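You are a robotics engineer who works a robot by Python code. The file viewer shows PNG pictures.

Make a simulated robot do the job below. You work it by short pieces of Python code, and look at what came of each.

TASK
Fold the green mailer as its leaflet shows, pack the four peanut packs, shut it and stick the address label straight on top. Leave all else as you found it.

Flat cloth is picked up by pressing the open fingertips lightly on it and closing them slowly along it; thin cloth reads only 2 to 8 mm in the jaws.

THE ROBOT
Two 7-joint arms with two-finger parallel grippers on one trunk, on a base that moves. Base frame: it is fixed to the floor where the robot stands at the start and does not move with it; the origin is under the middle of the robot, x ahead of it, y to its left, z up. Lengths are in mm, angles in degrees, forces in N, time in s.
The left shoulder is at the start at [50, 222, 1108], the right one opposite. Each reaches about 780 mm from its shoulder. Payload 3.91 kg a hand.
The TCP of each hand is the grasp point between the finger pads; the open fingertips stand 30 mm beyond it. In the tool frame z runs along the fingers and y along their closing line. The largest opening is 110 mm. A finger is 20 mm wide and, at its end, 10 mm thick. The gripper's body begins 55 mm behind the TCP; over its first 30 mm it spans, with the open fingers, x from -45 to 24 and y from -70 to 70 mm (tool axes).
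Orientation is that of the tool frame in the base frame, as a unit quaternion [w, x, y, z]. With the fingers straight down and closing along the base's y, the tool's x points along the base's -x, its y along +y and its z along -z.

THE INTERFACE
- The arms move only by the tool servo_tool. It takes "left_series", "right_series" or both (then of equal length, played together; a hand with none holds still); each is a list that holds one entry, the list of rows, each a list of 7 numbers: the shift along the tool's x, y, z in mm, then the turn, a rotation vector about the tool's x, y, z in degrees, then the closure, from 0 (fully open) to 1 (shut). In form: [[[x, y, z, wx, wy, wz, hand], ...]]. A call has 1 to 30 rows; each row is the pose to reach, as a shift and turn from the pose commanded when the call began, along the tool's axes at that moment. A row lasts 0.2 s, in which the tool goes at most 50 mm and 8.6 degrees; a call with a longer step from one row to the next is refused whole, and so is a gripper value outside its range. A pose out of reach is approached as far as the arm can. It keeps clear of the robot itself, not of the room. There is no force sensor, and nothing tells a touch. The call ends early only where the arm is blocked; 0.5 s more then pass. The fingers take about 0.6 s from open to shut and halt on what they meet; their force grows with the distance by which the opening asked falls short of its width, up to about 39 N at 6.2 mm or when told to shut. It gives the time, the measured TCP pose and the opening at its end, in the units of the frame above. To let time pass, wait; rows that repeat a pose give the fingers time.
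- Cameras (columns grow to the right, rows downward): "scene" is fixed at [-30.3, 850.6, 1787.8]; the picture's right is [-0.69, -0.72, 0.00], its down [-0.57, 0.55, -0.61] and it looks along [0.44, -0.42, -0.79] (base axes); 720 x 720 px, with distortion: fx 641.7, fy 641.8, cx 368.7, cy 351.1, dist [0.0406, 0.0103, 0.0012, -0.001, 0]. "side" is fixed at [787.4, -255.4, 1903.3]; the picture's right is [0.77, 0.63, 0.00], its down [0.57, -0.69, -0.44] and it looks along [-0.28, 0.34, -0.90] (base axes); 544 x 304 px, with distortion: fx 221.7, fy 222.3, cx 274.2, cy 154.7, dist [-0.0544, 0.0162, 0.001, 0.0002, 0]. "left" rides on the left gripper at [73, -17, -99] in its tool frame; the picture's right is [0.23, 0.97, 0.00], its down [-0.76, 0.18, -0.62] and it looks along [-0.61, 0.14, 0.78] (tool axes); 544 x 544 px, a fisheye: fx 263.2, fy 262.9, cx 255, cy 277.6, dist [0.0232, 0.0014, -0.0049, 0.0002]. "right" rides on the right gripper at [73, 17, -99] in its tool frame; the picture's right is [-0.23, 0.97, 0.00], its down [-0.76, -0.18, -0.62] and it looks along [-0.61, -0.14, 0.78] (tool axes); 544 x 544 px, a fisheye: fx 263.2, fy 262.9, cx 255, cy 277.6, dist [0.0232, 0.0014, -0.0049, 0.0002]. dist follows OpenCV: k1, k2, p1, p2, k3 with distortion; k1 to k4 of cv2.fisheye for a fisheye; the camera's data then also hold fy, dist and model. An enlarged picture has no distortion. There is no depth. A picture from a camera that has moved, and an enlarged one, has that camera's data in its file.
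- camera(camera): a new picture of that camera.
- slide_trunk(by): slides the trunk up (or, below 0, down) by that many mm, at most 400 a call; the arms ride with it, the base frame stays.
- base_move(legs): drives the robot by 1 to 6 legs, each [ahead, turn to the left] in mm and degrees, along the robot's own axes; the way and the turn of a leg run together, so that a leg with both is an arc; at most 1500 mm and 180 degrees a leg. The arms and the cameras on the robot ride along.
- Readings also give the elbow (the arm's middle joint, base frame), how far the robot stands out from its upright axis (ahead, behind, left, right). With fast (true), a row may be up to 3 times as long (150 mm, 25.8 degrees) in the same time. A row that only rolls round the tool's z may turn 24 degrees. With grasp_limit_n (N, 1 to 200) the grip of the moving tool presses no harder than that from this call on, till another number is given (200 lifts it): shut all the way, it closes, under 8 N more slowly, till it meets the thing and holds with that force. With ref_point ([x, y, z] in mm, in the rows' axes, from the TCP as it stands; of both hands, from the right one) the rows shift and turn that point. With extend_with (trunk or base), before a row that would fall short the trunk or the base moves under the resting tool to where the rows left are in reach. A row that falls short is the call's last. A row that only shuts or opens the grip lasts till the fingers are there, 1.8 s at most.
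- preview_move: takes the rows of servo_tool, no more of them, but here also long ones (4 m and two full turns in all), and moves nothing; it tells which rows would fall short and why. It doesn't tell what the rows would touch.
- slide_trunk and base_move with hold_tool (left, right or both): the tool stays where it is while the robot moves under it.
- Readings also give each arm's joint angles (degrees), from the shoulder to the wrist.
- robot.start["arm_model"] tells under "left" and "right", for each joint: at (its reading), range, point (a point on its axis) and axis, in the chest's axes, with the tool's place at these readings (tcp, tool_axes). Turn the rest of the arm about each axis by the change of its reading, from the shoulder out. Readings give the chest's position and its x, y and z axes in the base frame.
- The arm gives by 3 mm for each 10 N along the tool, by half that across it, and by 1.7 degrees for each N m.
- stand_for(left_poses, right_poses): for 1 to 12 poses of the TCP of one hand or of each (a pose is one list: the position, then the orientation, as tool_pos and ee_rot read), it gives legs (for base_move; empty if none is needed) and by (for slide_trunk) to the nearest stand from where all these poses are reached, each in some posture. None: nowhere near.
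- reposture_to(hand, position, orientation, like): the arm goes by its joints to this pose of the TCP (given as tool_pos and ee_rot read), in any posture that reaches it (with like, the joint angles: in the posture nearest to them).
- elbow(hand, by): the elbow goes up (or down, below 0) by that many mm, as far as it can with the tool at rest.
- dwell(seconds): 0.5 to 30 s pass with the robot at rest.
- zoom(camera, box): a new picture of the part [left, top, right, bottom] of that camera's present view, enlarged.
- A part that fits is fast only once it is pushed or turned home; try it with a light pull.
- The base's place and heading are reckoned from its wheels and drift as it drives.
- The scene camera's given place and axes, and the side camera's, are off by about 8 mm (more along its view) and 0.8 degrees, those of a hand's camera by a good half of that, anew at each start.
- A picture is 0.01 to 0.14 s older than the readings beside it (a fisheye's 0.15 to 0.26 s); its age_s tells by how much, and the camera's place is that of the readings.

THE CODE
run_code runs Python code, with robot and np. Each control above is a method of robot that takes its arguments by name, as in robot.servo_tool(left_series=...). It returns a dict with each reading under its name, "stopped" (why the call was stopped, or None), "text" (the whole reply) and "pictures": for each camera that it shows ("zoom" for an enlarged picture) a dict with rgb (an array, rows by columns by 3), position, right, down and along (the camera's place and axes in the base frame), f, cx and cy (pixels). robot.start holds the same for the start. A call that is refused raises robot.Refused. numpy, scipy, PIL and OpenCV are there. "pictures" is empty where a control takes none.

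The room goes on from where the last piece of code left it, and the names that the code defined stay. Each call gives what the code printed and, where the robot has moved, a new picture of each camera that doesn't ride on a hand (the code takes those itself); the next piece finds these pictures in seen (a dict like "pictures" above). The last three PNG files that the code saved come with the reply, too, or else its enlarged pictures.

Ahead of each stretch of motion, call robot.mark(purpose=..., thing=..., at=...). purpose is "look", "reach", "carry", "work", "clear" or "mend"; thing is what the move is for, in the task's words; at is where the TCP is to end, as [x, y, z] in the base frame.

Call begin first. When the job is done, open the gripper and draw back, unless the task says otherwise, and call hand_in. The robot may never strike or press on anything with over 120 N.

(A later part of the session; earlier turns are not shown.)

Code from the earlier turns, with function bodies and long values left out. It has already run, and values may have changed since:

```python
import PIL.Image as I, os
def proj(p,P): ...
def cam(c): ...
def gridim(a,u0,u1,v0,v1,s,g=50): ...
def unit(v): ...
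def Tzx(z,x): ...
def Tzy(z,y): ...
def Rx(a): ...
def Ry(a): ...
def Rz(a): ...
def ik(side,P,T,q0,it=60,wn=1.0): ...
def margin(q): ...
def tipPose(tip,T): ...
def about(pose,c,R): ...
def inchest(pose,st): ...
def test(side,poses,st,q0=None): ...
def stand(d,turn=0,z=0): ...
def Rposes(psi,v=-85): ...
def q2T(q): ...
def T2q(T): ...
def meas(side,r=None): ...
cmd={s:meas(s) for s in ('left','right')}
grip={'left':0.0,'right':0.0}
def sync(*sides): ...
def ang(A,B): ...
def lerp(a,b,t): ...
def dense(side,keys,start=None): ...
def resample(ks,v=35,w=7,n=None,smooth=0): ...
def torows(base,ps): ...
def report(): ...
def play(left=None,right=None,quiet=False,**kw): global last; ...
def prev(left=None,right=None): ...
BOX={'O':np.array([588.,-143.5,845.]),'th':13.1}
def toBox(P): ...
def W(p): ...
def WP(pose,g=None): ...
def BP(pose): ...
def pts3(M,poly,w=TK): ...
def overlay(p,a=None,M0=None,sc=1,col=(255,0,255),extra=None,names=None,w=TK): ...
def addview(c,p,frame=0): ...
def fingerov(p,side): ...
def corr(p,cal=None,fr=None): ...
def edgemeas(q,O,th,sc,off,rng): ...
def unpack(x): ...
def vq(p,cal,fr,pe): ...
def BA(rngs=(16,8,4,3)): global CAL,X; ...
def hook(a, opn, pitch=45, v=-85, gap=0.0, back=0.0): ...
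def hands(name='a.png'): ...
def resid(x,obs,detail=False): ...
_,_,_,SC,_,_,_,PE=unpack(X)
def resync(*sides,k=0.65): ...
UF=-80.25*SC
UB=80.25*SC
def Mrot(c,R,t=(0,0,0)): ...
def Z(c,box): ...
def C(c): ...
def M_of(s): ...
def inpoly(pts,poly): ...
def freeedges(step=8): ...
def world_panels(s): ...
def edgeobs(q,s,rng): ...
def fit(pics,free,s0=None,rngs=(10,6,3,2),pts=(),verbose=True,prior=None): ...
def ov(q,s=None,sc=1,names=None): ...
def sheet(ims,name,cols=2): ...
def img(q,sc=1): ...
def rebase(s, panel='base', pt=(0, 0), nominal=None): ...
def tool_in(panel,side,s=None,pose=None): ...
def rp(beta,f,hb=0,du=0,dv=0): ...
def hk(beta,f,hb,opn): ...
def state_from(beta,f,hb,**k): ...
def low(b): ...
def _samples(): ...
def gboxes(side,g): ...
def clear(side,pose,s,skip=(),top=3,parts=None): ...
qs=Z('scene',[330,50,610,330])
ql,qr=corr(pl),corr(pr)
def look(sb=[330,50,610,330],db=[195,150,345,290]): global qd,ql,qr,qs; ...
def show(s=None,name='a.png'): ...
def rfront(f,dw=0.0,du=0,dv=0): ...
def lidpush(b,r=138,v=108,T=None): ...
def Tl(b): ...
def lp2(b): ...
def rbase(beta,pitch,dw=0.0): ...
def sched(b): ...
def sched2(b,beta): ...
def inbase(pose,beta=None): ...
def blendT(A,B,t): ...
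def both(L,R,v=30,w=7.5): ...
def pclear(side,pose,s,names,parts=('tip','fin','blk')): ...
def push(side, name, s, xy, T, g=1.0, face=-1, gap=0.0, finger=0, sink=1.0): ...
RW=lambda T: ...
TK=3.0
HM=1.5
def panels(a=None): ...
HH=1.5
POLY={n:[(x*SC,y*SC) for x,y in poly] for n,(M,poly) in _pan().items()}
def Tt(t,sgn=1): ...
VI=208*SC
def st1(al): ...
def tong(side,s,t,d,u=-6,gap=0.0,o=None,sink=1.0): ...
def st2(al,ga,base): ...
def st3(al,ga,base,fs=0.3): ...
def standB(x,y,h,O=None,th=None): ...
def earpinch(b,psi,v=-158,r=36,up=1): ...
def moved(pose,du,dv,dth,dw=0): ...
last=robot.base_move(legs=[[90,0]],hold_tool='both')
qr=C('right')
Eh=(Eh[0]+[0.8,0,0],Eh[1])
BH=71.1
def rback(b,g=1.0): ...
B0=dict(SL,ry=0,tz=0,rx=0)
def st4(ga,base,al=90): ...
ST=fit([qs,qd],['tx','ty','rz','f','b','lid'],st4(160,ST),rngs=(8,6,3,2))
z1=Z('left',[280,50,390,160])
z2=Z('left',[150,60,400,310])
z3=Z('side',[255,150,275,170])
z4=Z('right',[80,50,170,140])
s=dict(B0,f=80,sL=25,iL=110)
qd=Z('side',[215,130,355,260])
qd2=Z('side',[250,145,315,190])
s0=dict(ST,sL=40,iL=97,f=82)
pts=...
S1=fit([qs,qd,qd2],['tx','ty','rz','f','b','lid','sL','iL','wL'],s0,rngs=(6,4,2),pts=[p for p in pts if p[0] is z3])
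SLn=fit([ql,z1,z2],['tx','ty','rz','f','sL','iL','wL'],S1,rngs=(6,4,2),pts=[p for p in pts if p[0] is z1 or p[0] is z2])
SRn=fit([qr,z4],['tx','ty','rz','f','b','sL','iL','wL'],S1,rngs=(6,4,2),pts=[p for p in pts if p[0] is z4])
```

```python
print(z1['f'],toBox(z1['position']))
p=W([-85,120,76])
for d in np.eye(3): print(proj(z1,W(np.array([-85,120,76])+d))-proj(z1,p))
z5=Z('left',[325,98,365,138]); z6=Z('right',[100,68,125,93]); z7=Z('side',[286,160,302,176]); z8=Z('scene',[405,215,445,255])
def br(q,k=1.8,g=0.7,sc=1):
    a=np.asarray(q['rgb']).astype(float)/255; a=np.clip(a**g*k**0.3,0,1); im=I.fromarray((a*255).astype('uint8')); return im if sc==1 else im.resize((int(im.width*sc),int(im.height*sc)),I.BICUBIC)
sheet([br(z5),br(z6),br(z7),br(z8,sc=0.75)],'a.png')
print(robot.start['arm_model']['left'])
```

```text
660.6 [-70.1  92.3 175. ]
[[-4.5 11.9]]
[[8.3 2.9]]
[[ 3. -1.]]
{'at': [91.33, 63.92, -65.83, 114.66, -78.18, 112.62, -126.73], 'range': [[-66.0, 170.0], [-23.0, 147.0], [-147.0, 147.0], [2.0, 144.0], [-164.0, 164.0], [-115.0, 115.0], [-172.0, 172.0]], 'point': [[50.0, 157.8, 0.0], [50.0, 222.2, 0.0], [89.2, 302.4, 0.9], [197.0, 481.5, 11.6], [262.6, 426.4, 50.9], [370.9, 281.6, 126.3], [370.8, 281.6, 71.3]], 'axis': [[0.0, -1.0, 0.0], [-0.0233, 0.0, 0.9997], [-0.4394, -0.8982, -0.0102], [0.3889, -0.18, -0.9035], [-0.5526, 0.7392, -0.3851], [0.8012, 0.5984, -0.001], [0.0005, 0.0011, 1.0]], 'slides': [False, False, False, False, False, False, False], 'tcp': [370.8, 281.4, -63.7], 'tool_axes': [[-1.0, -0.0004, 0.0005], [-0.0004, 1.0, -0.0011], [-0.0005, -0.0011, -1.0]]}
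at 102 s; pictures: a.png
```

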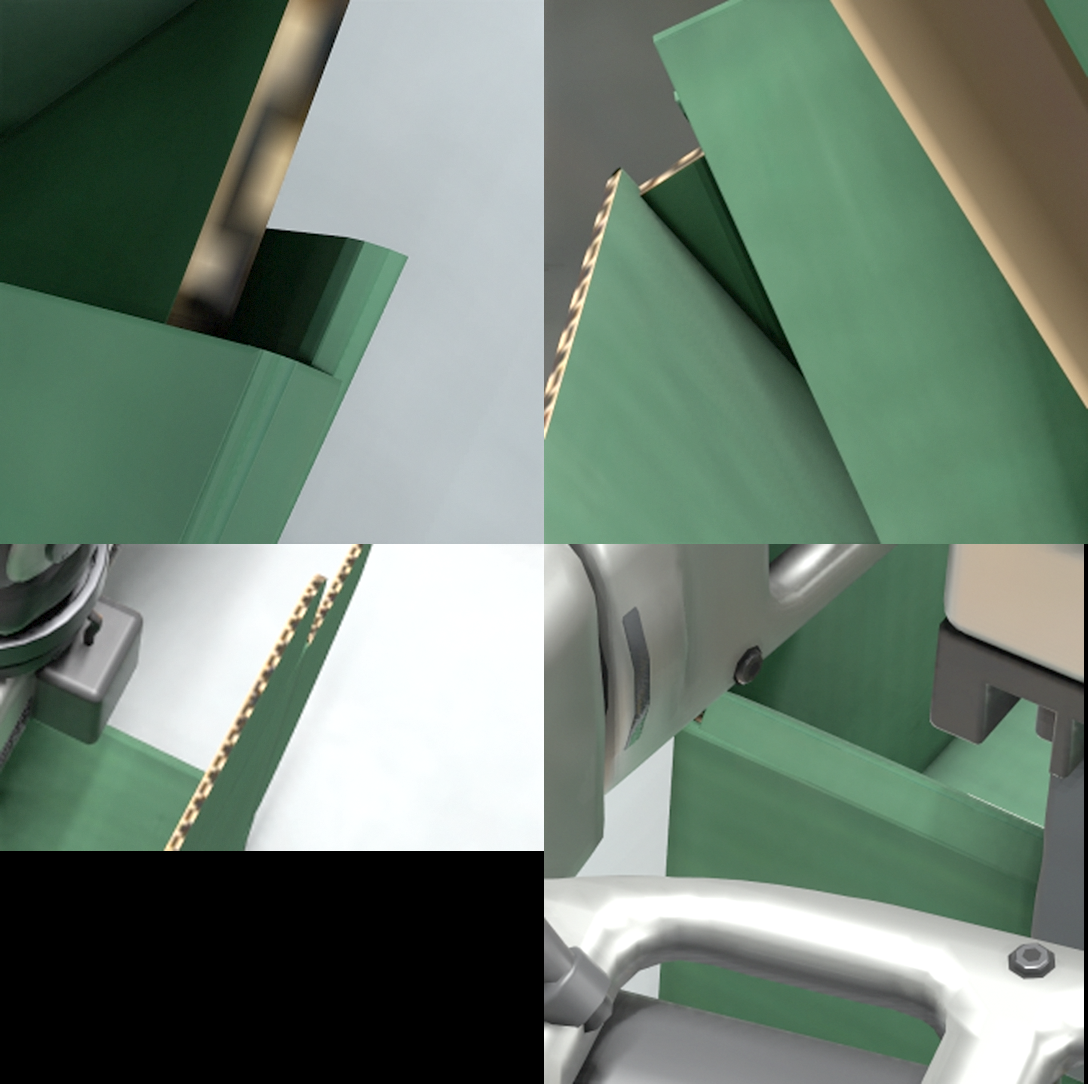

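```python
ST=dict(S1,tx=2.8,ty=1.0,rz=-1.1,tz=0,rx=0,ry=0,sL=45,iL=92)
r_=rebase(ST); print(r_, BOX)
if isinstance(r_,dict): ST=r_
print({k:round(float(v),1) for k,v in ST.items()})
report()
print(BP(cmd['left']),BP(cmd['right']))
```

```text
{'tx': np.float64(0.0), 'ty': np.float64(0.0), 'tz': np.float64(0.0), 'rx': np.float64(0.0), 'ry': np.float64(0.0), 'rz': np.float64(1.4450122103547428e-15), 'f': np.float64(81.30048241582301), 'b': np.float64(87.1268744147278), 'lid': np.float64(0.8816382951225442), 'tuck': np.float64(0.07070650164914995), 'feL': 90, 'feR': 0.0, 'beL': 90, 'beR': 0.0, 'wL': np.float64(89.76923474294215), 'sL': 45, 'iL': 92, 'wR': np.float64(-0.09858690123082336), 'sR': 0.0, 'iR': 0.0, 'flL': np.float64(1.1330571733440016), 'flR': 0.0} {'O': array([566.6, -41.3, 850. ]), 'th': np.float64(11.790111435773886)}
{'tx': 0.0, 'ty': 0.0, 'tz': 0.0, 'rx': 0.0, 'ry': 0.0, 'rz': 0.0, 'f': 81.3, 'b': 87.1, 'lid': 0.9, 'tuck': 0.1, 'feL': 90.0, 'feR': 0.0, 'beL': 90.0, 'beR': 0.0, 'wL': 89.8, 'sL': 45.0, 'iL': 92.0, 'wR': -0.1, 'sR': 0.0, 'iR': 0.0, 'flL': 1.1, 'flR': 0.0}
 left: pos [535.4  62.1 930.6] box [ -9.4 107.6  80.6] d [-0.9 -0.6  2.1] da 0.3 w 40.7 q [ 86  29 -84 116 -91  95 -80]
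 right: pos [ 682.9 -203.4  904.1] box [  80.7 -182.4   54.1] d [-1.1  0.2  0.1] da 0.5 w 1.9 q [  84   46 -101   63  -28   79  -99]
(array([ -8.5, 108.2,  78.5]), array([[-1., -0.,  0.],
       [-0.,  1.,  0.],
       [ 0.,  0., -1.]])) (array([  81.9, -182.6,   54. ]), array([[ 0. ,  1. , -0. ],
       [ 0.5,  0. ,  0.8],
       [ 0.8, -0. , -0.5]]))
at 102 s; pictures: none, as the robot has not moved
```

```python
def rotcrease(side,which,deg,g=None):
    c=[UB,0,HM] if which=='b' else [UF,0,HM]
    return WP(about(BP(cmd[side]),c,Ry(-deg if which=='b' else deg)),g if g is not None else grip[side])
R1=rotcrease('right','b',2.5)
Pb,Tb=BP(cmd['left'])
tipin=Pb+30*Tb[:,2]+np.array([0,-20,0])
L1=about((Pb,Tb),tipin,Rx(3.0))
print(L1[0],L1[1][:,2])
L1=WP((np.array([-9.0,102.0,72.5]),L1[1]),1-32/110)
robot.mark(purpose='mend',thing='left side wall of the green mailer',at=L1[0].tolist())
play(left=[(*cmd['left'],grip['left'])]+resample(dense('left',[L1]),n=3),right=resample(dense('right',[R1]),n=2))
look([310,50,640,340],[215,130,355,260]); z5=Z('left',[315,88,375,148]); z8=Z('scene',[405,215,445,255])
S1=fit([qs,qd],['tx','ty','rz','f','b','lid'],ST,rngs=(5,3,2))
sheet([br(z5),br(z8,sc=0.75),ov(ql,S1),ov(qr,S1)],'a.png')
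```

```text
[ -8.5 106.6  79.5] [ 0.   0.1 -1. ]
t 103.5 rows 4
 left: pos [535.6  59.4 929.2] box [ -9.8 104.9  79.2] d [-0.8  2.9  6.7] da 0.3 w 33.1 q [ 87  26 -85 114 -91  98 -79]
 right: pos [ 681.9 -206.5  903.3] box [  79.1 -185.3   53.3] d [-0.5 -2.6 -0.8] da 0.4 w 1.9 q [  84   48 -100   65  -28   77 -101]
n [118, 100] tx=-0.5(0.2) ty=-4.4(0.2) rz=0.7(0.1) f=81.6(0.2) b=90.3(0.5) lid=0.2(0.6)
at 103 s; pictures: scene, side, a.png
```

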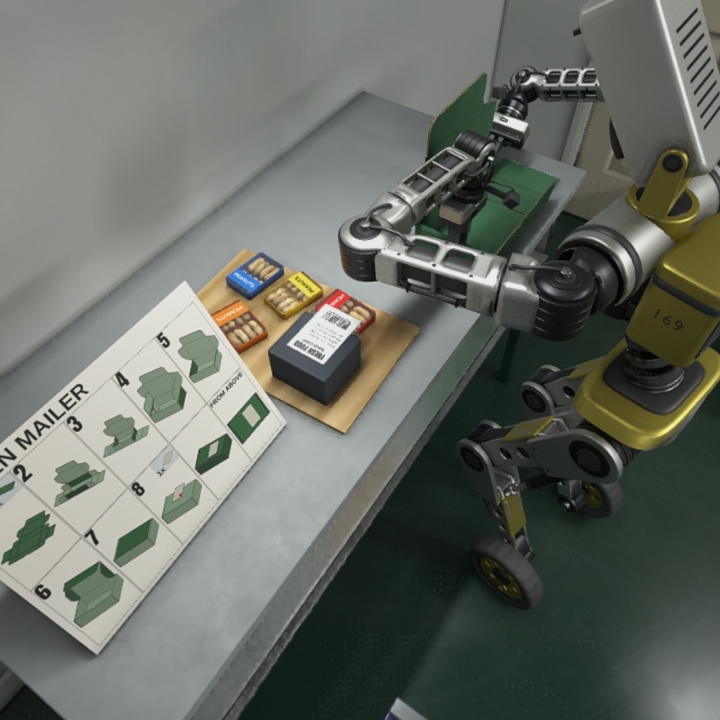

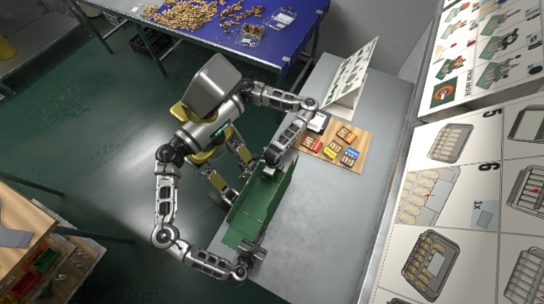

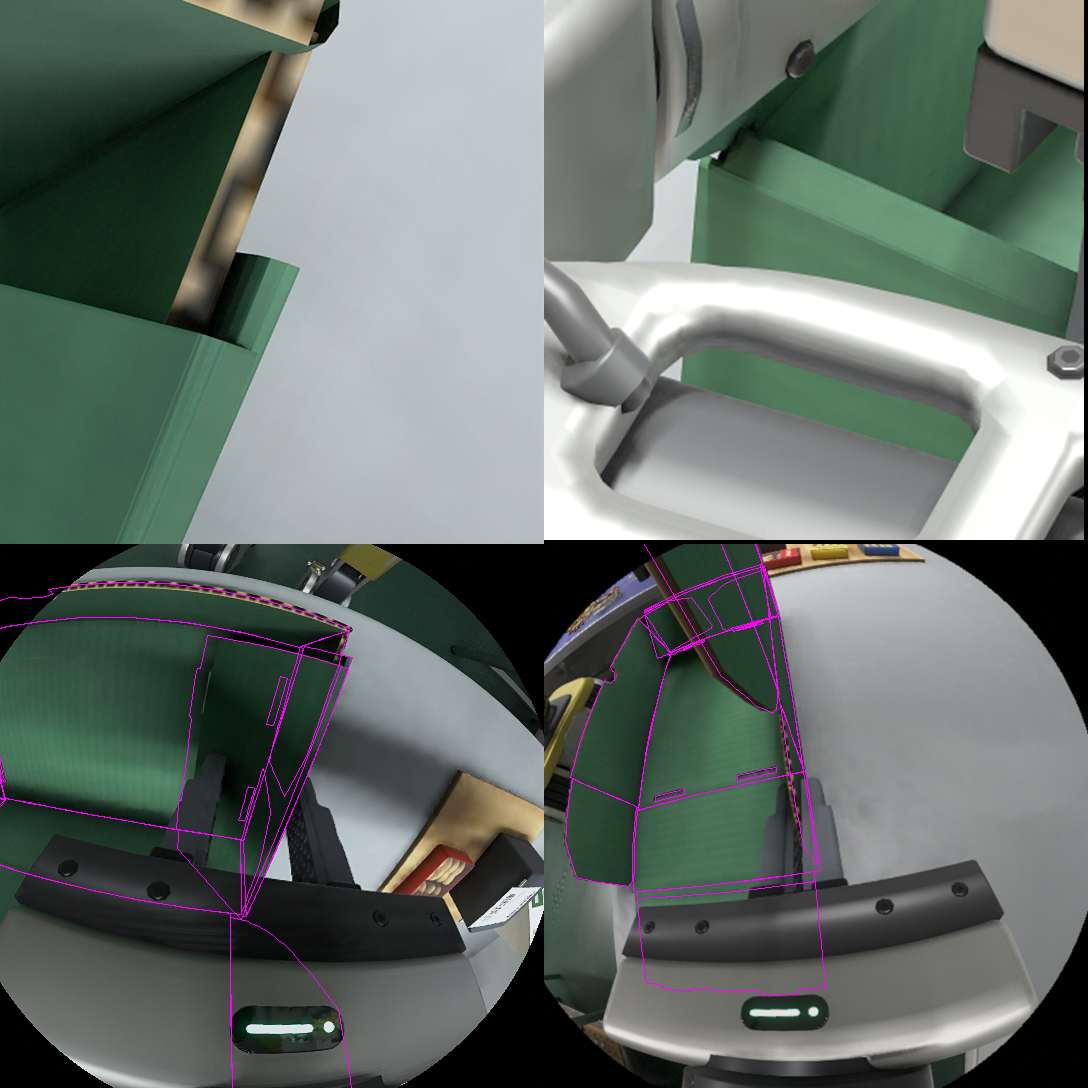

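```python
robot.mark(purpose='clear',thing='back wall of the green mailer',at=cmd['right'][0].tolist())
play(right=[(*cmd['right'],1-12/110),(*cmd['right'],1-26/110)])
look([310,50,640,340],[215,130,355,260]); z5=Z('left',[315,88,375,148]); z8=Z('scene',[405,215,445,255])
S1=fit([qs,qd],['tx','ty','rz','f','b','lid'],S1,rngs=(8,5,3,2))
SRn=fit([qr],['tx','ty','rz','f','b'],S1,rngs=(5,3,2))
sheet([br(z5),ov(qs,S1,0.75),ov(ql,S1),ov(qr,SRn)],'a.png')
```

```text
t 104.6 rows 2
 left: pos [535.3  55.1 924.6] box [-10.9 100.8  74.6] d [-1.9 -1.2  2.1] da 0.5 w 32.8 q [ 86  25 -85 114 -91  97 -79]
 right: pos [ 681.2 -203.1  904.5] box [  79.1 -181.8   54.5] d [-0.5  0.8  0.4] da 0.3 w 26.0 q [  84   48 -100   66  -28   77 -101]
n [121, 109] tx=0.7(0.2) ty=-6.7(0.1) rz=1.0(0.0) f=81.7(0.2) b=85.4(0.5) lid=0.3(0.6)
n [111] tx=0.9(0.2) ty=-5.0(0.2) rz=0.7(0.1) f=80.1(0.4) b=66.9(0.8)
at 105 s; pictures: scene, side, a.png
```

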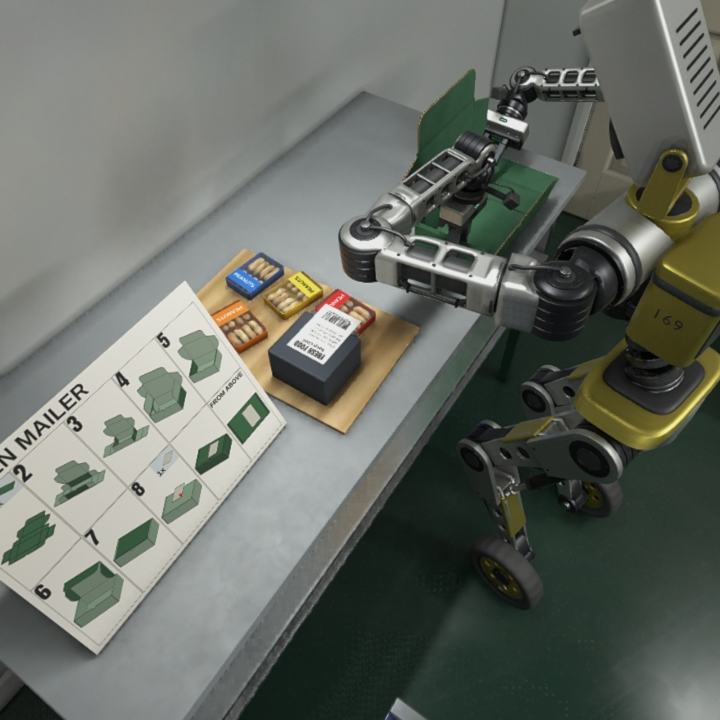

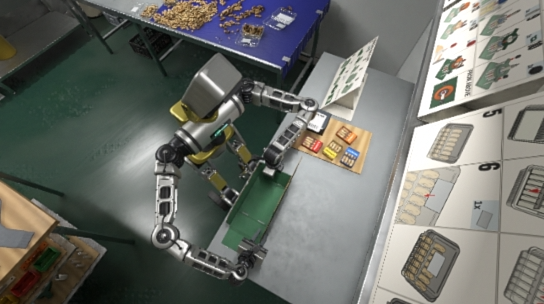

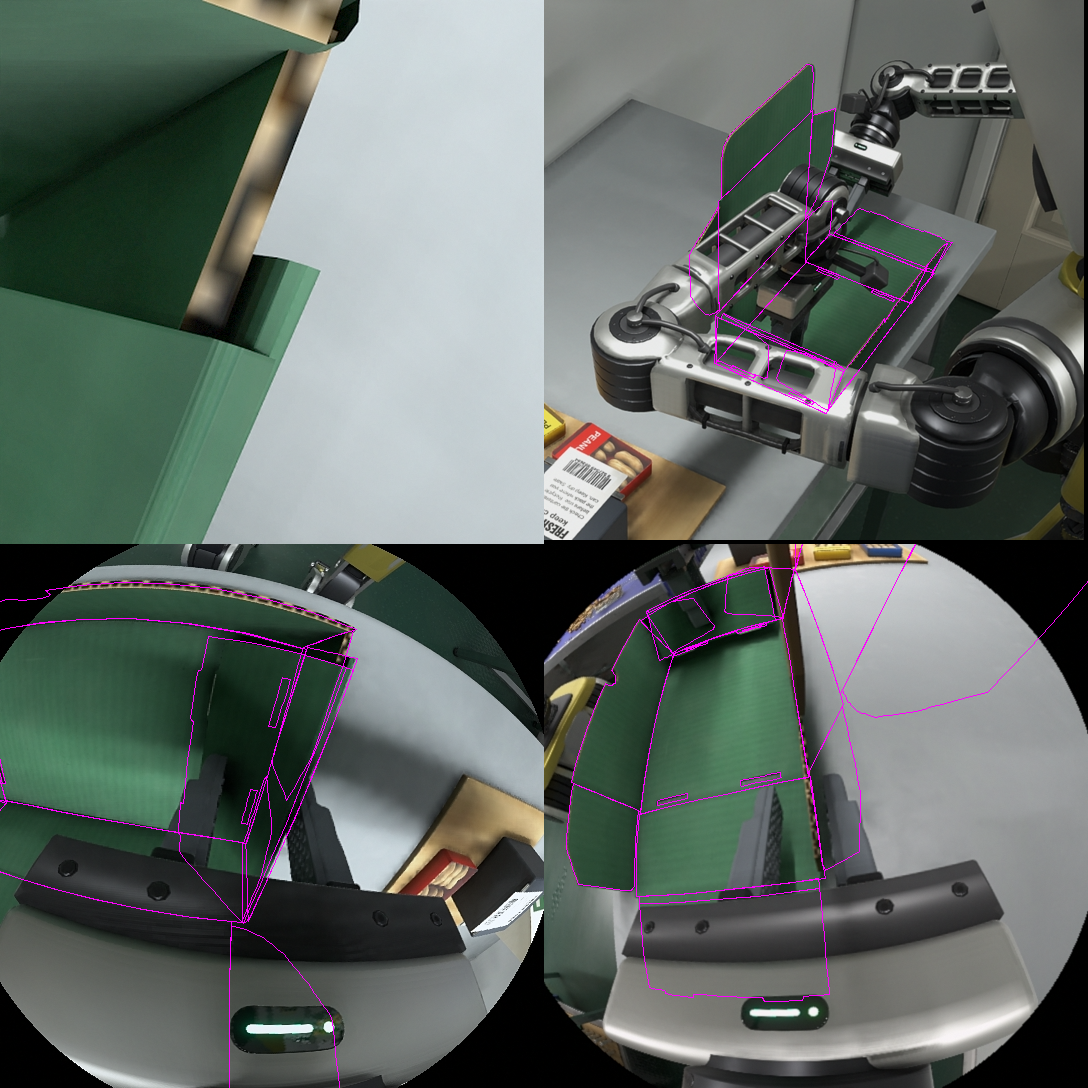

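```python
qd2=Z('side',[250,145,315,190]); z2=Z('left',[150,60,400,310]); z4=Z('right',[80,10,250,140])
S1=fit([qs,qd,qd2],['tx','ty','rz','f','b','lid','iL','wL','beR','feR'],dict(S1,sL=55,iL=92,wL=91),rngs=(4,3,2))
SRn=fit([qr,z4],['tx','ty','rz','f','b','iL','beR','feR'],S1,rngs=(3,2))
SLn=fit([ql,z2],['tx','ty','rz','f','iL','wL'],S1,rngs=(3,2))
sheet([ov(z2,SLn),ov(z4,SRn),ov(qd2,S1),ov(qr,SRn)],'a.png')
sheet([br(z2),br(z4),br(qd2)],'b.png')
print(Eh,BH)
```

```text
n [124, 110, 45] tx=0.9(0.2) ty=-6.7(0.1) rz=1.0(0.0) f=81.7(0.2) b=85.4(0.5) lid=0.3(0.6) iL=91.5(0.9) wL=89.4(0.7) beR=0.0(25.0) feR=-0.4(0.4)
n [105, 78] tx=1.0(0.2) ty=-5.1(0.2) rz=0.8(0.1) f=80.2(0.2) b=66.2(0.5) iL=86.5(0.9) beR=0.0(25.0) feR=0.1(0.8)
n [38, 20] tx=-0.3(0.5) ty=-2.4(0.4) rz=0.7(0.3) f=82.4(0.2) iL=97.8(1.2) wL=87.9(3.4)
(array([  97.1, -183.2,   51. ]), array([[ 0.3,  0.9, -0.2],
       [ 0.5,  0. ,  0.8],
       [ 0.8, -0.3, -0.5]])) 71.1
at 105 s; pictures: a.png, b.png
```

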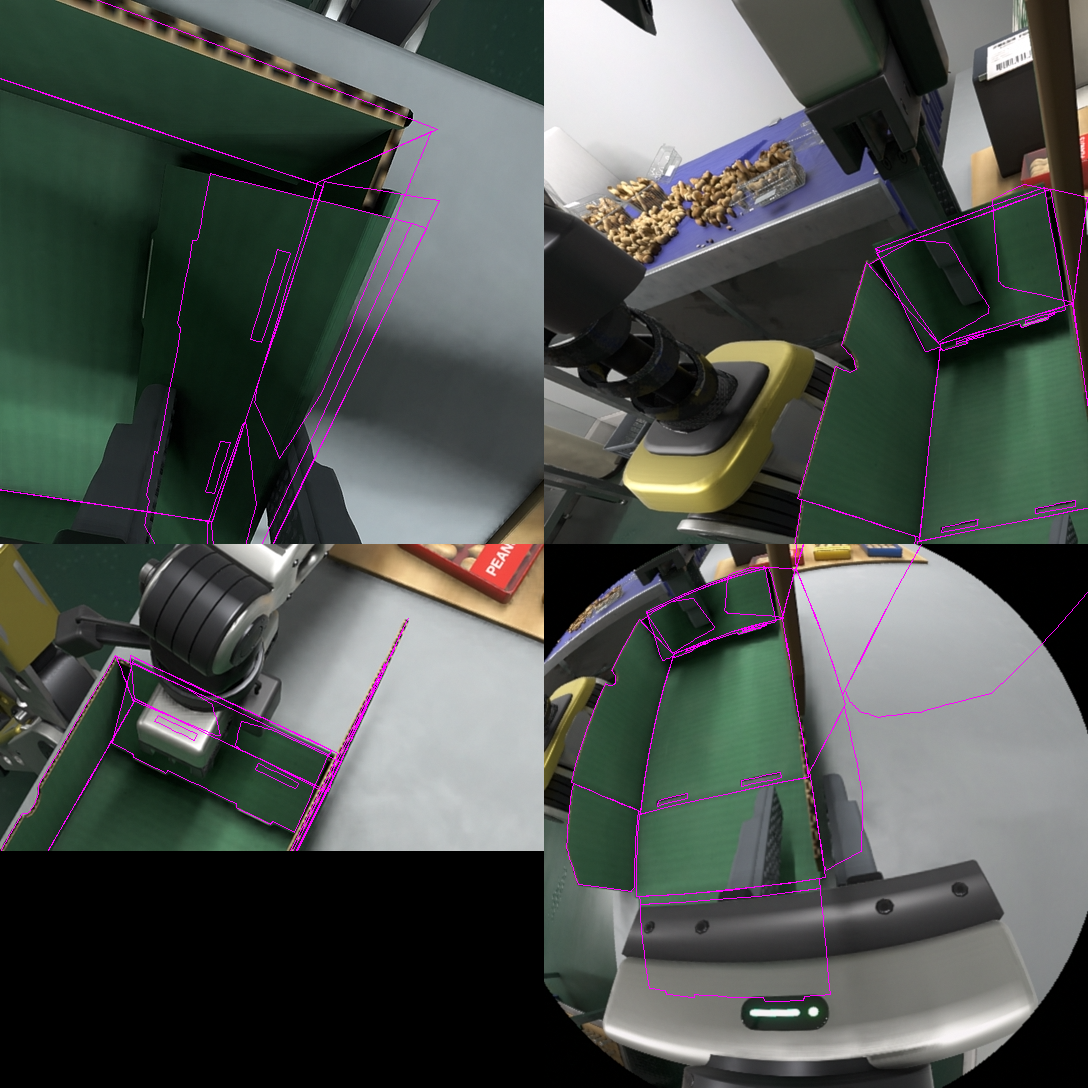

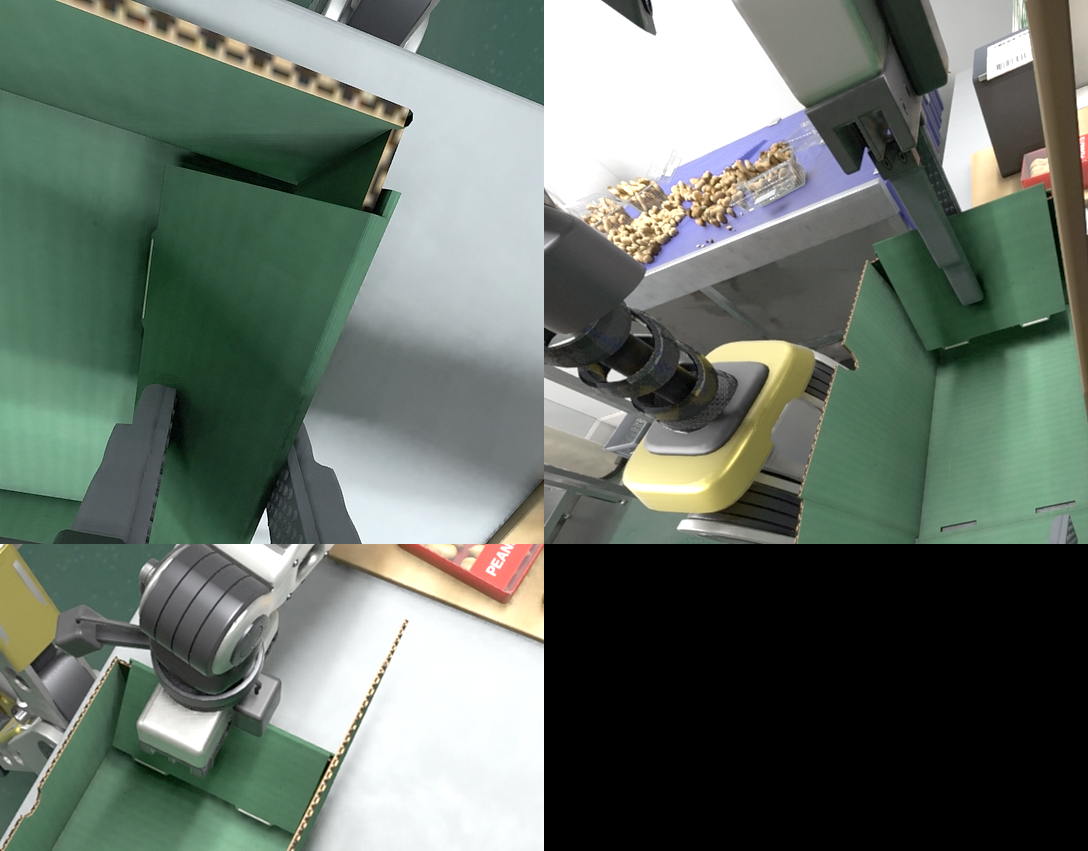

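```python
ST=rebase(dict(S1,sL=55,iL=91,wL=90.5))
Pb,Tb=BP(cmd['right']); print(Pb)
Tup=Tzx([0,np.cos(np.radians(33)),-np.sin(np.radians(33))],[0,np.sin(np.radians(33)),np.cos(np.radians(33))])
def rfront(f,g=1.0,v=-173,w=54): return WP(about((np.array([UF,v,w]),Tup),[UF,0,HM],Ry(f-90)),g)
G=rfront(81.7,1-30/110)
k1=WP((Pb-72*Tb[:,2],Tb),1-26/110); Gb=BP(G); k2=WP((Gb[0]-72*Gb[1][:,2],Gb[1]),1-30/110)
path=resample(dense('right',[k1,k2,G]),v=32,smooth=1)
for p in path: print(toBox(p[0]).round(),clear('right',p,ST,top=2))
prev(right=path)
```

```text
[  75.7 -177.2   54.1]
[  76. -203.   71.] [(2.5, 'tip+', 'beR'), (6.2, 'fin+', 'beR')]
[  67. -225.   85.] [(8.6, 'tip+', 'beR'), (29.4, 'tip-', 'beR')]
[  38. -235.   92.] [(29.2, 'tip+', 'beR'), (45.5, 'fin+', 'beR')]
[   7. -236.   93.] [(55.0, 'tip+', 'beR'), (63.7, 'fin+', 'beR')]
[ -24. -235.   93.] [(45.4, 'tip-', 'feR'), (53.7, 'fin-', 'feR')]
[ -55. -233.   91.] [(19.9, 'tip-', 'feR'), (38.6, 'fin-', 'feR')]
[ -83. -221.   84.] [(7.4, 'tip-', 'feR'), (22.5, 'tip+', 'feR')]
[ -89. -199.   70.] [(13.0, 'tip-', 'feR'), (13.2, 'fin-', 'feR')]
[ -87. -173.   53.] [(13.0, 'fin-', 'feR'), (13.2, 'tip-', 'feR')]
9 rows: every row is in reach
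at 105 s; pictures: scene, side
```

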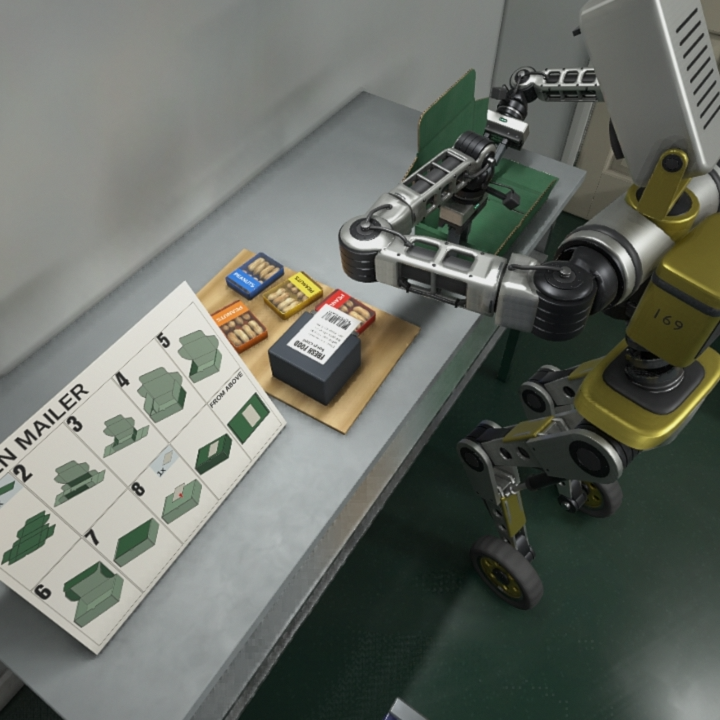

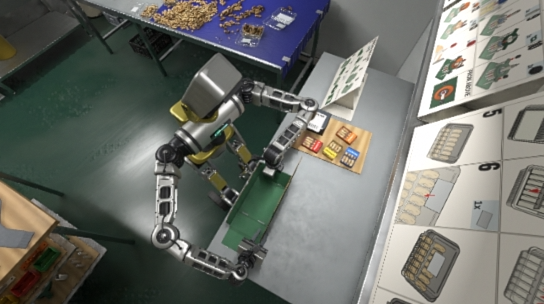

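```python
k1=WP((Pb-78*Tb[:,2]+np.array([6,0,0]),Tb),1-28/110)
path=resample(dense('right',[k1,k2,G]),v=32,smooth=1)
robot.mark(purpose='reach',thing='front wall of the green mailer',at=G[0].tolist())
play(right=path)
look([310,50,640,340],[215,130,355,260])
S1=fit([qs,qd],['tx','ty','rz','f','b','lid'],ST,rngs=(5,3,2))
SRn=fit([qr],['tx','ty','rz','f'],S1,rngs=(3,2))
print(tool_in('feR','right',SRn),tool_in('feR','right',S1))
sheet([ov(qs,S1,0.75),ov(qd,S1),ov(ql,S1),ov(qr,SRn)],'a.png')
```

```text
t 107.2 rows 10
 left: pos [536.8  54.7 922.7] box [ -8.7 106.9  72.7] d [-0.6 -1.9  0.2] da 0.3 w 32.2 q [ 86  25 -86 113 -91  97 -80]
 right: pos [ 518.9 -234.4  905.4] box [ -89.9 -171.1   55.4] d [-2.9  1.9  1.9] da 0.2 w 29.6 q [  80   81 -100  110  -36   62 -104]
n [128, 105] tx=0.3(0.2) ty=-0.6(0.1) rz=0.1(0.0) f=82.1(0.2) b=83.5(0.4) lid=-0.5(0.6)
n [85] tx=-0.4(0.2) ty=0.9(0.2) rz=0.1(0.1) f=70.9(1.0)
(array([-133.7, -171.9,    9.8]), array([[-0.8,  0.2,  0.5],
       [ 0.5,  0. ,  0.8],
       [ 0.2,  1. , -0.1]])) (array([-134.3, -170.3,   -2. ]), array([[-0.8, -0. ,  0.5],
       [ 0.5,  0. ,  0.8],
       [-0. ,  1. ,  0. ]]))
at 107 s; pictures: scene, side, a.png
```

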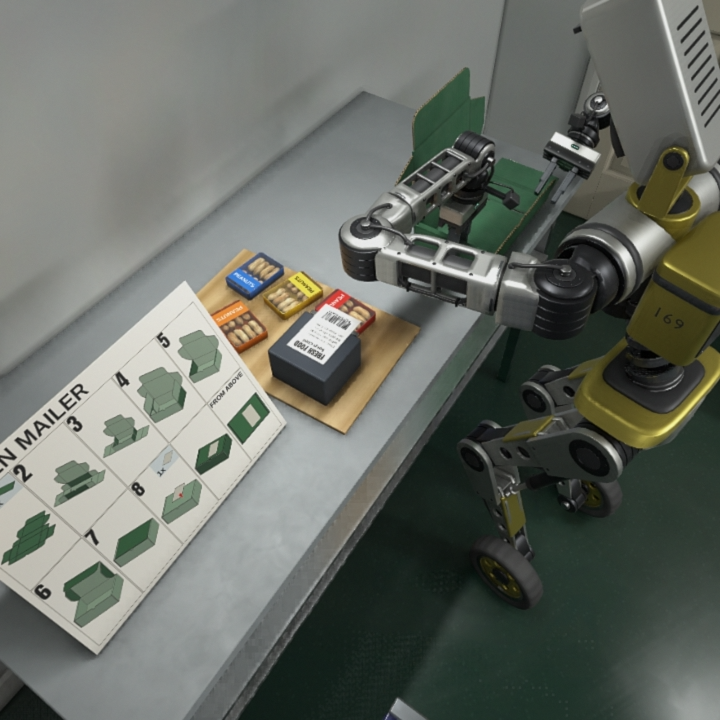

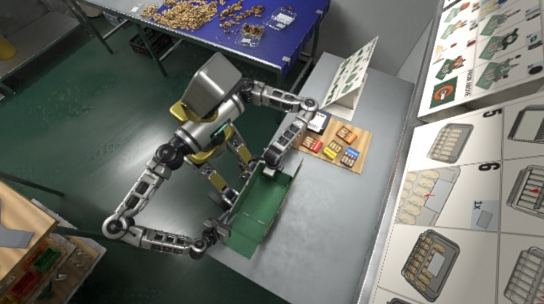

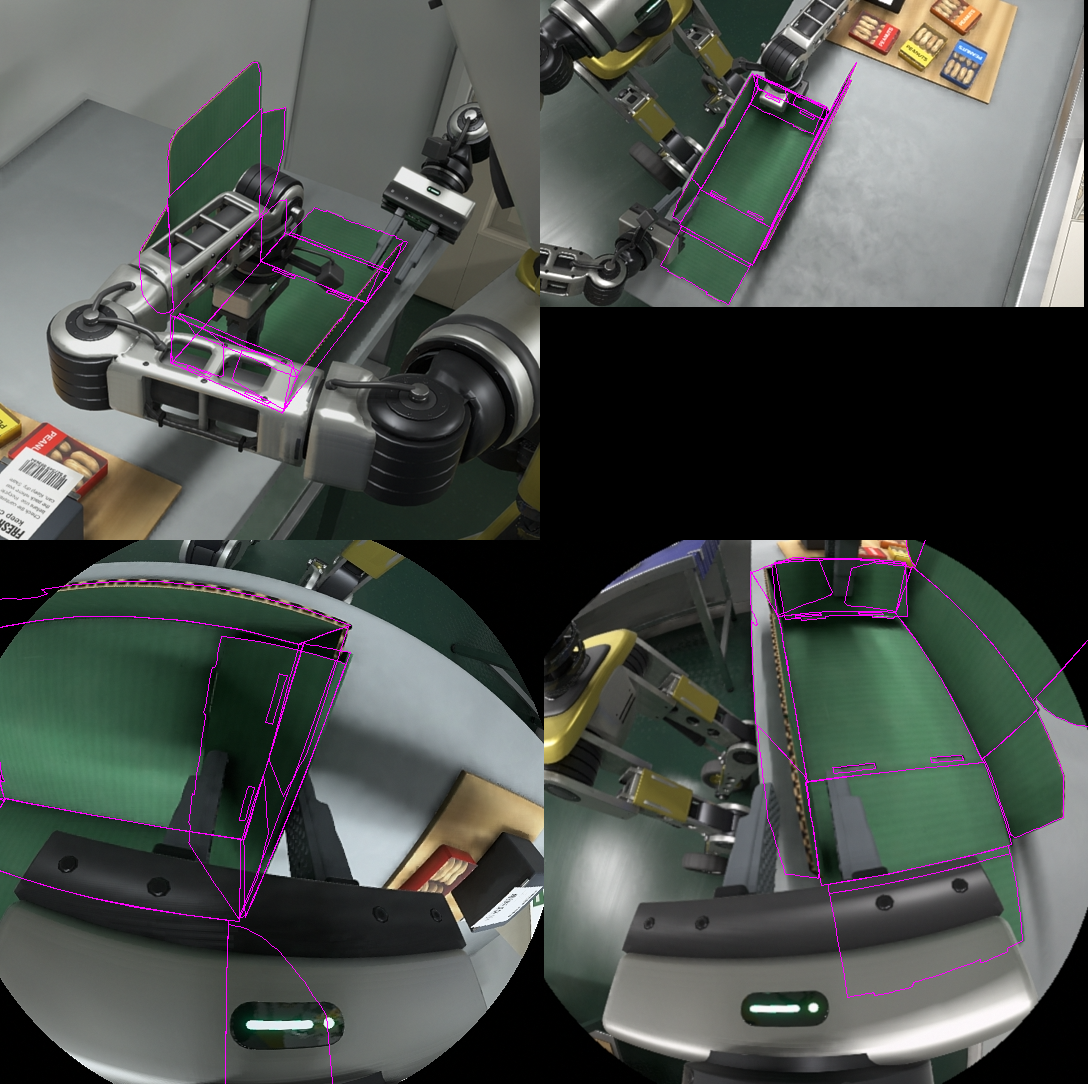

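```python
Pc,Tc=cmd['right']; Pn=Pc+2.6*Tc[:,1]
robot.mark(purpose='work',thing='front wall of the green mailer',at=Pn.tolist())
P1=(Pn,Tc,1.0)
c_=np.array([UF+2.6,0,HM])
R2=WP(about(BP(P1),c_,Ry(7.5)),1.0)
play(right=[(Pn,Tc,1-10/110),P1,P1]+resample(dense('right',[R2],start=P1),n=3))
look([310,50,640,340],[215,130,355,260]); z5=Z('left',[315,88,375,148])
S1=fit([qs,qd],['tx','ty','rz','f','b','lid'],dict(S1,f=88),rngs=(5,3,2))
sheet([ov(qs,S1,0.75),ov(qd,S1),ov(ql,S1),br(z5)],'a.png')
```

```text
t 108.9 rows 6
 left: pos [537.   54.8 922.5] box [ -8.5 107.   72.5] d [-0.4 -1.9 -0. ] da 0.3 w 32.3 q [ 86  25 -86 113 -91  97 -80]
 right: pos [ 528.  -234.1  904.9] box [ -81.  -172.8   54.9] d [-3.5  0.2  0.5] da 0.4 w 2.1 q [  81   77 -100  105  -36   66  -97]
n [131, 95] tx=1.9(0.2) ty=-0.9(0.1) rz=0.6(0.0) f=88.4(0.2) b=83.5(0.4) lid=-0.8(0.6)
at 109 s; pictures: scene, side, a.png
```

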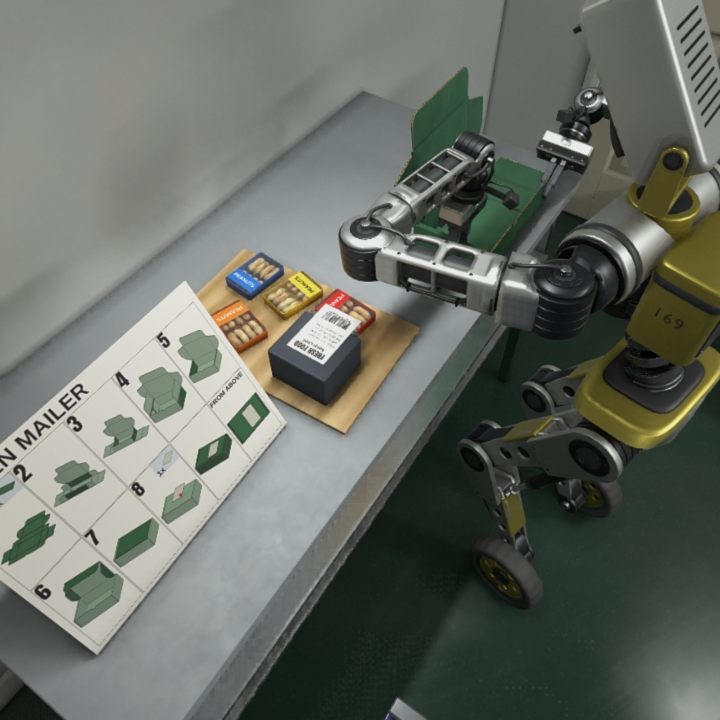

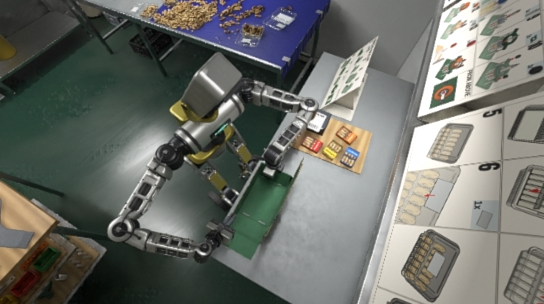

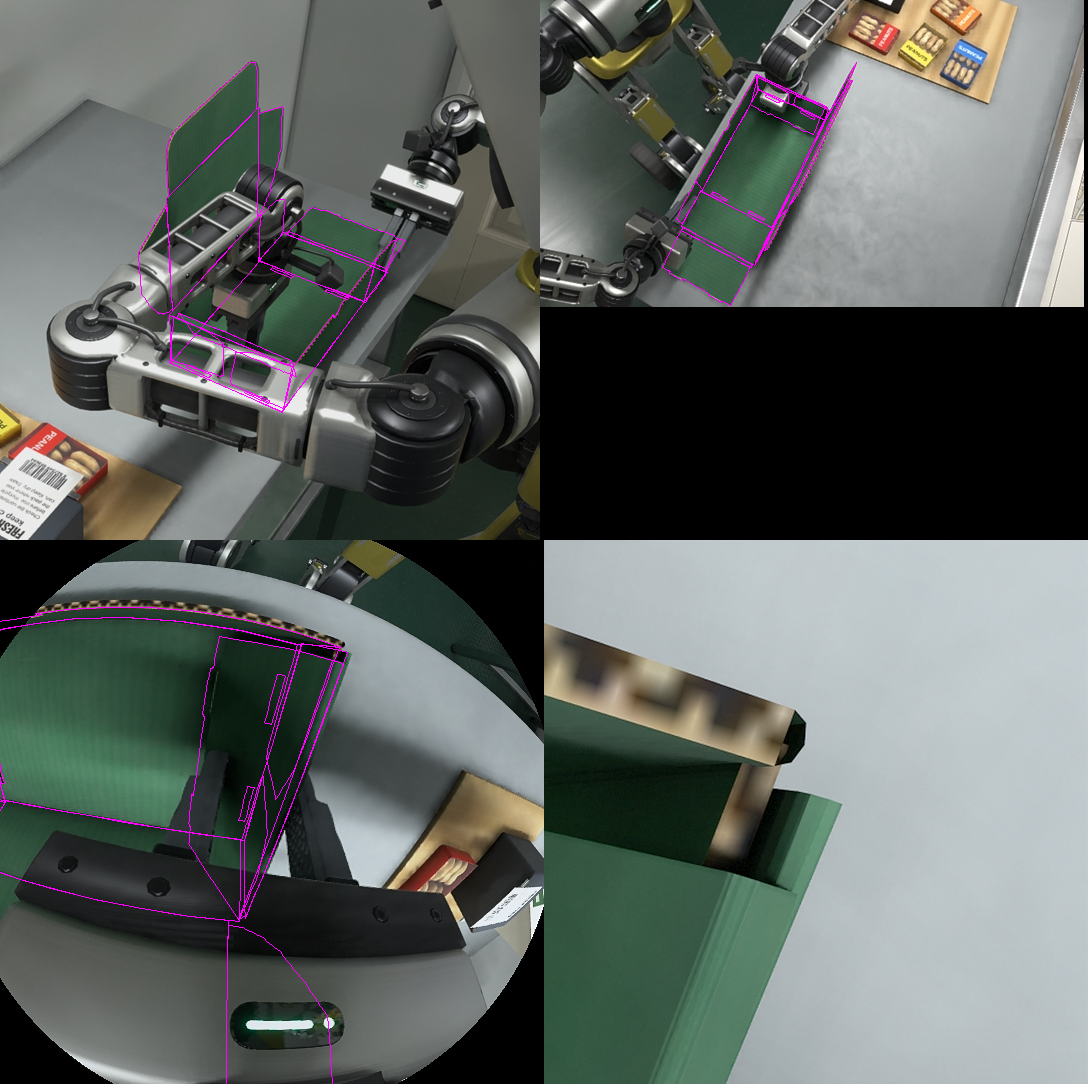

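```python
LA=WP((np.array([-8.0,114.5,62.0]),Tzx([0,np.sin(np.radians(1.5)),-np.cos(np.radians(1.5))],[-1,0,0])),1-20/110)
robot.mark(purpose='work',thing='left inner wall of the green mailer',at=LA[0].tolist())
play(left=resample(dense('left',[LA]),n=4))
look([310,50,640,340],[215,130,355,260]); z5=Z('left',[300,85,370,155]); z2=Z('left',[150,60,400,310]); qd2=Z('side',[250,145,315,190]); z4=Z('right',[200,10,390,130])
S1=fit([qs,qd,qd2],['tx','ty','rz','f','b','lid','iL'],dict(S1,sL=75,iL=90),rngs=(4,3,2))
sheet([br(z2),br(z5),br(qd2),br(z4)],'a.png')
```

```text
t 110.2 rows 4
 left: pos [534.8  61.5 916.5] box [ -9.1 114.   66.5] d [-1.1 -0.5  4.5] da 0.4 w 19.1 q [ 85  27 -86 115 -93  95 -80]
 right: pos [ 527.6 -234.5  904.5] box [ -81.4 -173.1   54.5] d [-3.9 -0.1  0.1] da 0.4 w 2.2 q [  81   77 -100  105  -36   66  -97]
n [139, 93, 27] tx=2.2(0.2) ty=-1.5(0.2) rz=0.3(0.0) f=88.3(0.2) b=83.8(0.4) lid=-0.5(0.6) iL=93.9(0.5)
at 110 s; pictures: scene, side, a.png
```

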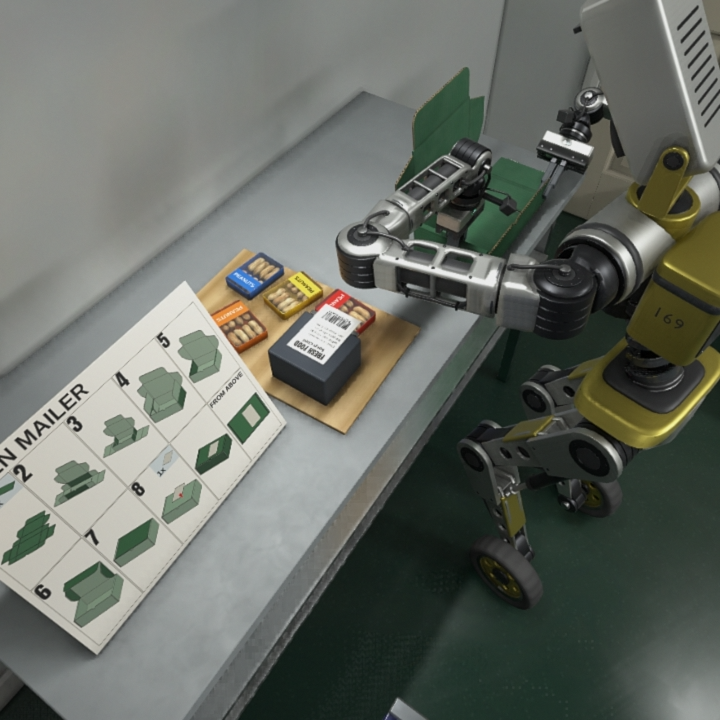

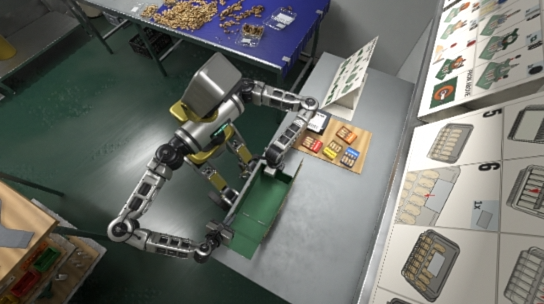

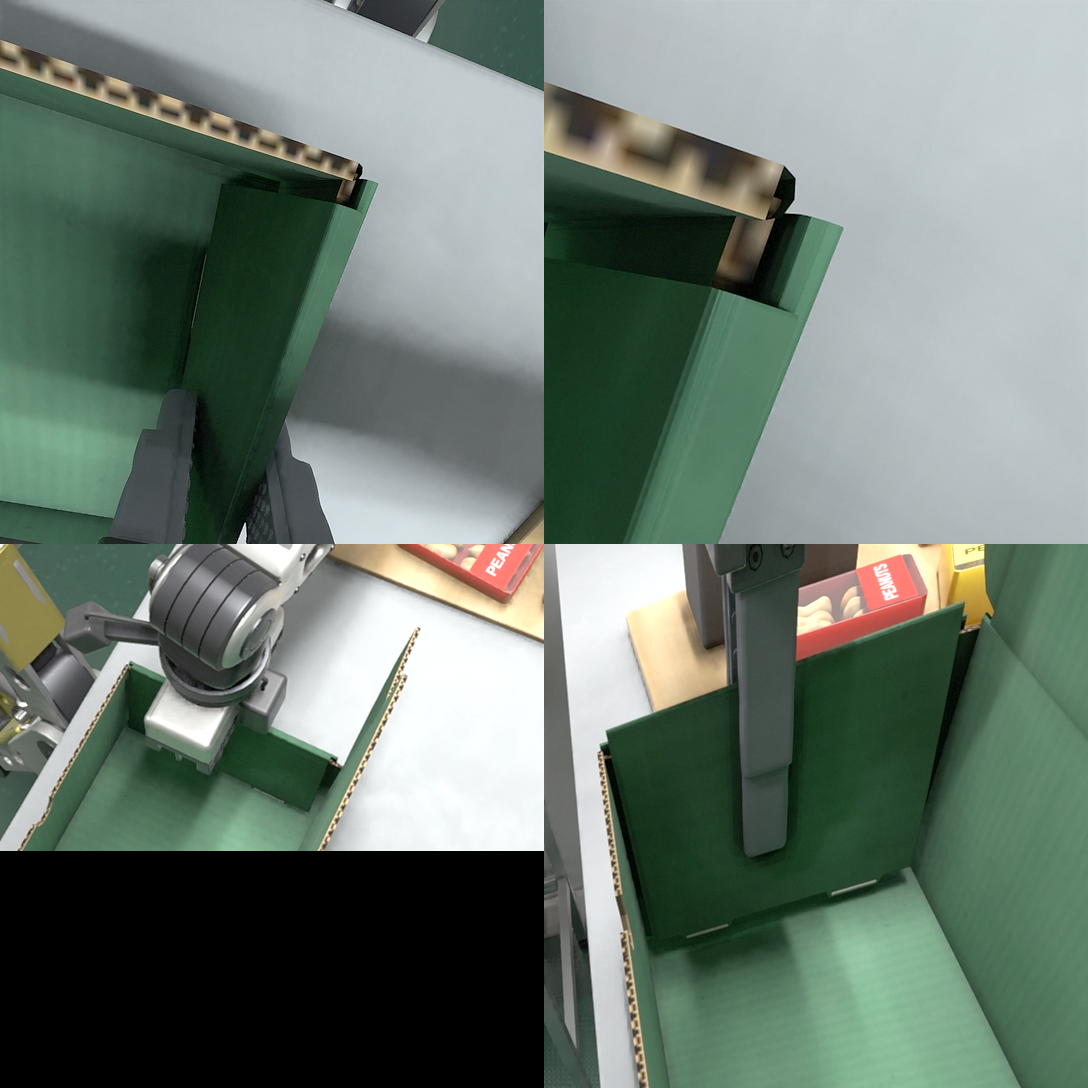

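```python
LB=WP((np.array([-8.0,119.3,61.0]),Tzx([0,0,-1],[-1,0,0])),1-7/110)
robot.mark(purpose='work',thing='left inner wall of the green mailer',at=LB[0].tolist())
play(left=resample(dense('left',[LB]),n=3)+[(LB[0],LB[1],1.0)])
print(last['text'])
look([310,50,640,340],[215,130,355,260]); z5=Z('left',[290,80,360,150]); z2=Z('left',[150,60,400,310]); qd2=Z('side',[250,145,315,190]); z4=Z('right',[200,10,390,130])
sheet([br(z2),br(z5),br(qd2),br(z4)],'a.png')
```

```text
t 116.2 rows 4
 left: pos [534.5  65.9 914.3] box [ -8.5 118.3  64.3] d [-0.5 -1.   3.3] da 0.3 w 8.1 q [ 84  29 -86 116 -94  94 -80]
 right: pos [ 527.7 -234.3  904.5] box [ -81.3 -173.    54.5] d [-3.8  0.   0.1] da 0.4 w 2.2 q [  81   77 -100  106  -36   66  -97]
time_s: 116.2
left_tool_pos: [534.5, 65.9, 914.3]
left_ee_rot: [0.0, -0.113, 0.994, 0.001]
left_grip_width: 8.1
left_joint angles: [84.2, 29.4, -85.7, 116.5, -93.9, 93.7, -80.5]
left_elbow: [495.7, 352.0, 1087.4]
right_tool_pos: [527.7, -234.3, 904.5]
right_ee_rot: [-0.366, 0.545, 0.691, 0.303]
right_grip_width: 2.2
right_joint angles: [81.1, 77.2, -99.6, 105.5, -36.4, 66.4, -96.8]
right_elbow: [313.9, -509.0, 1097.3]
left joints allow a turn about the tool's z of: [90.0, -250.0]
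trunk travel left (down, up): [-352.0, 131.0]
robot x, y, heading: [180.2, 0.9, 0.1]
stands out: [425.0, 293.0, 408.0, 569.0]
chest position: [179.4, -0.3, 1111.5]
chest axes: [[1.0, 0.0024, 0.0001], [-0.0024, 1.0, 0.0001], [-0.0001, -0.0001, 1.0]]
at 116 s; pictures: scene, side, a.png
```

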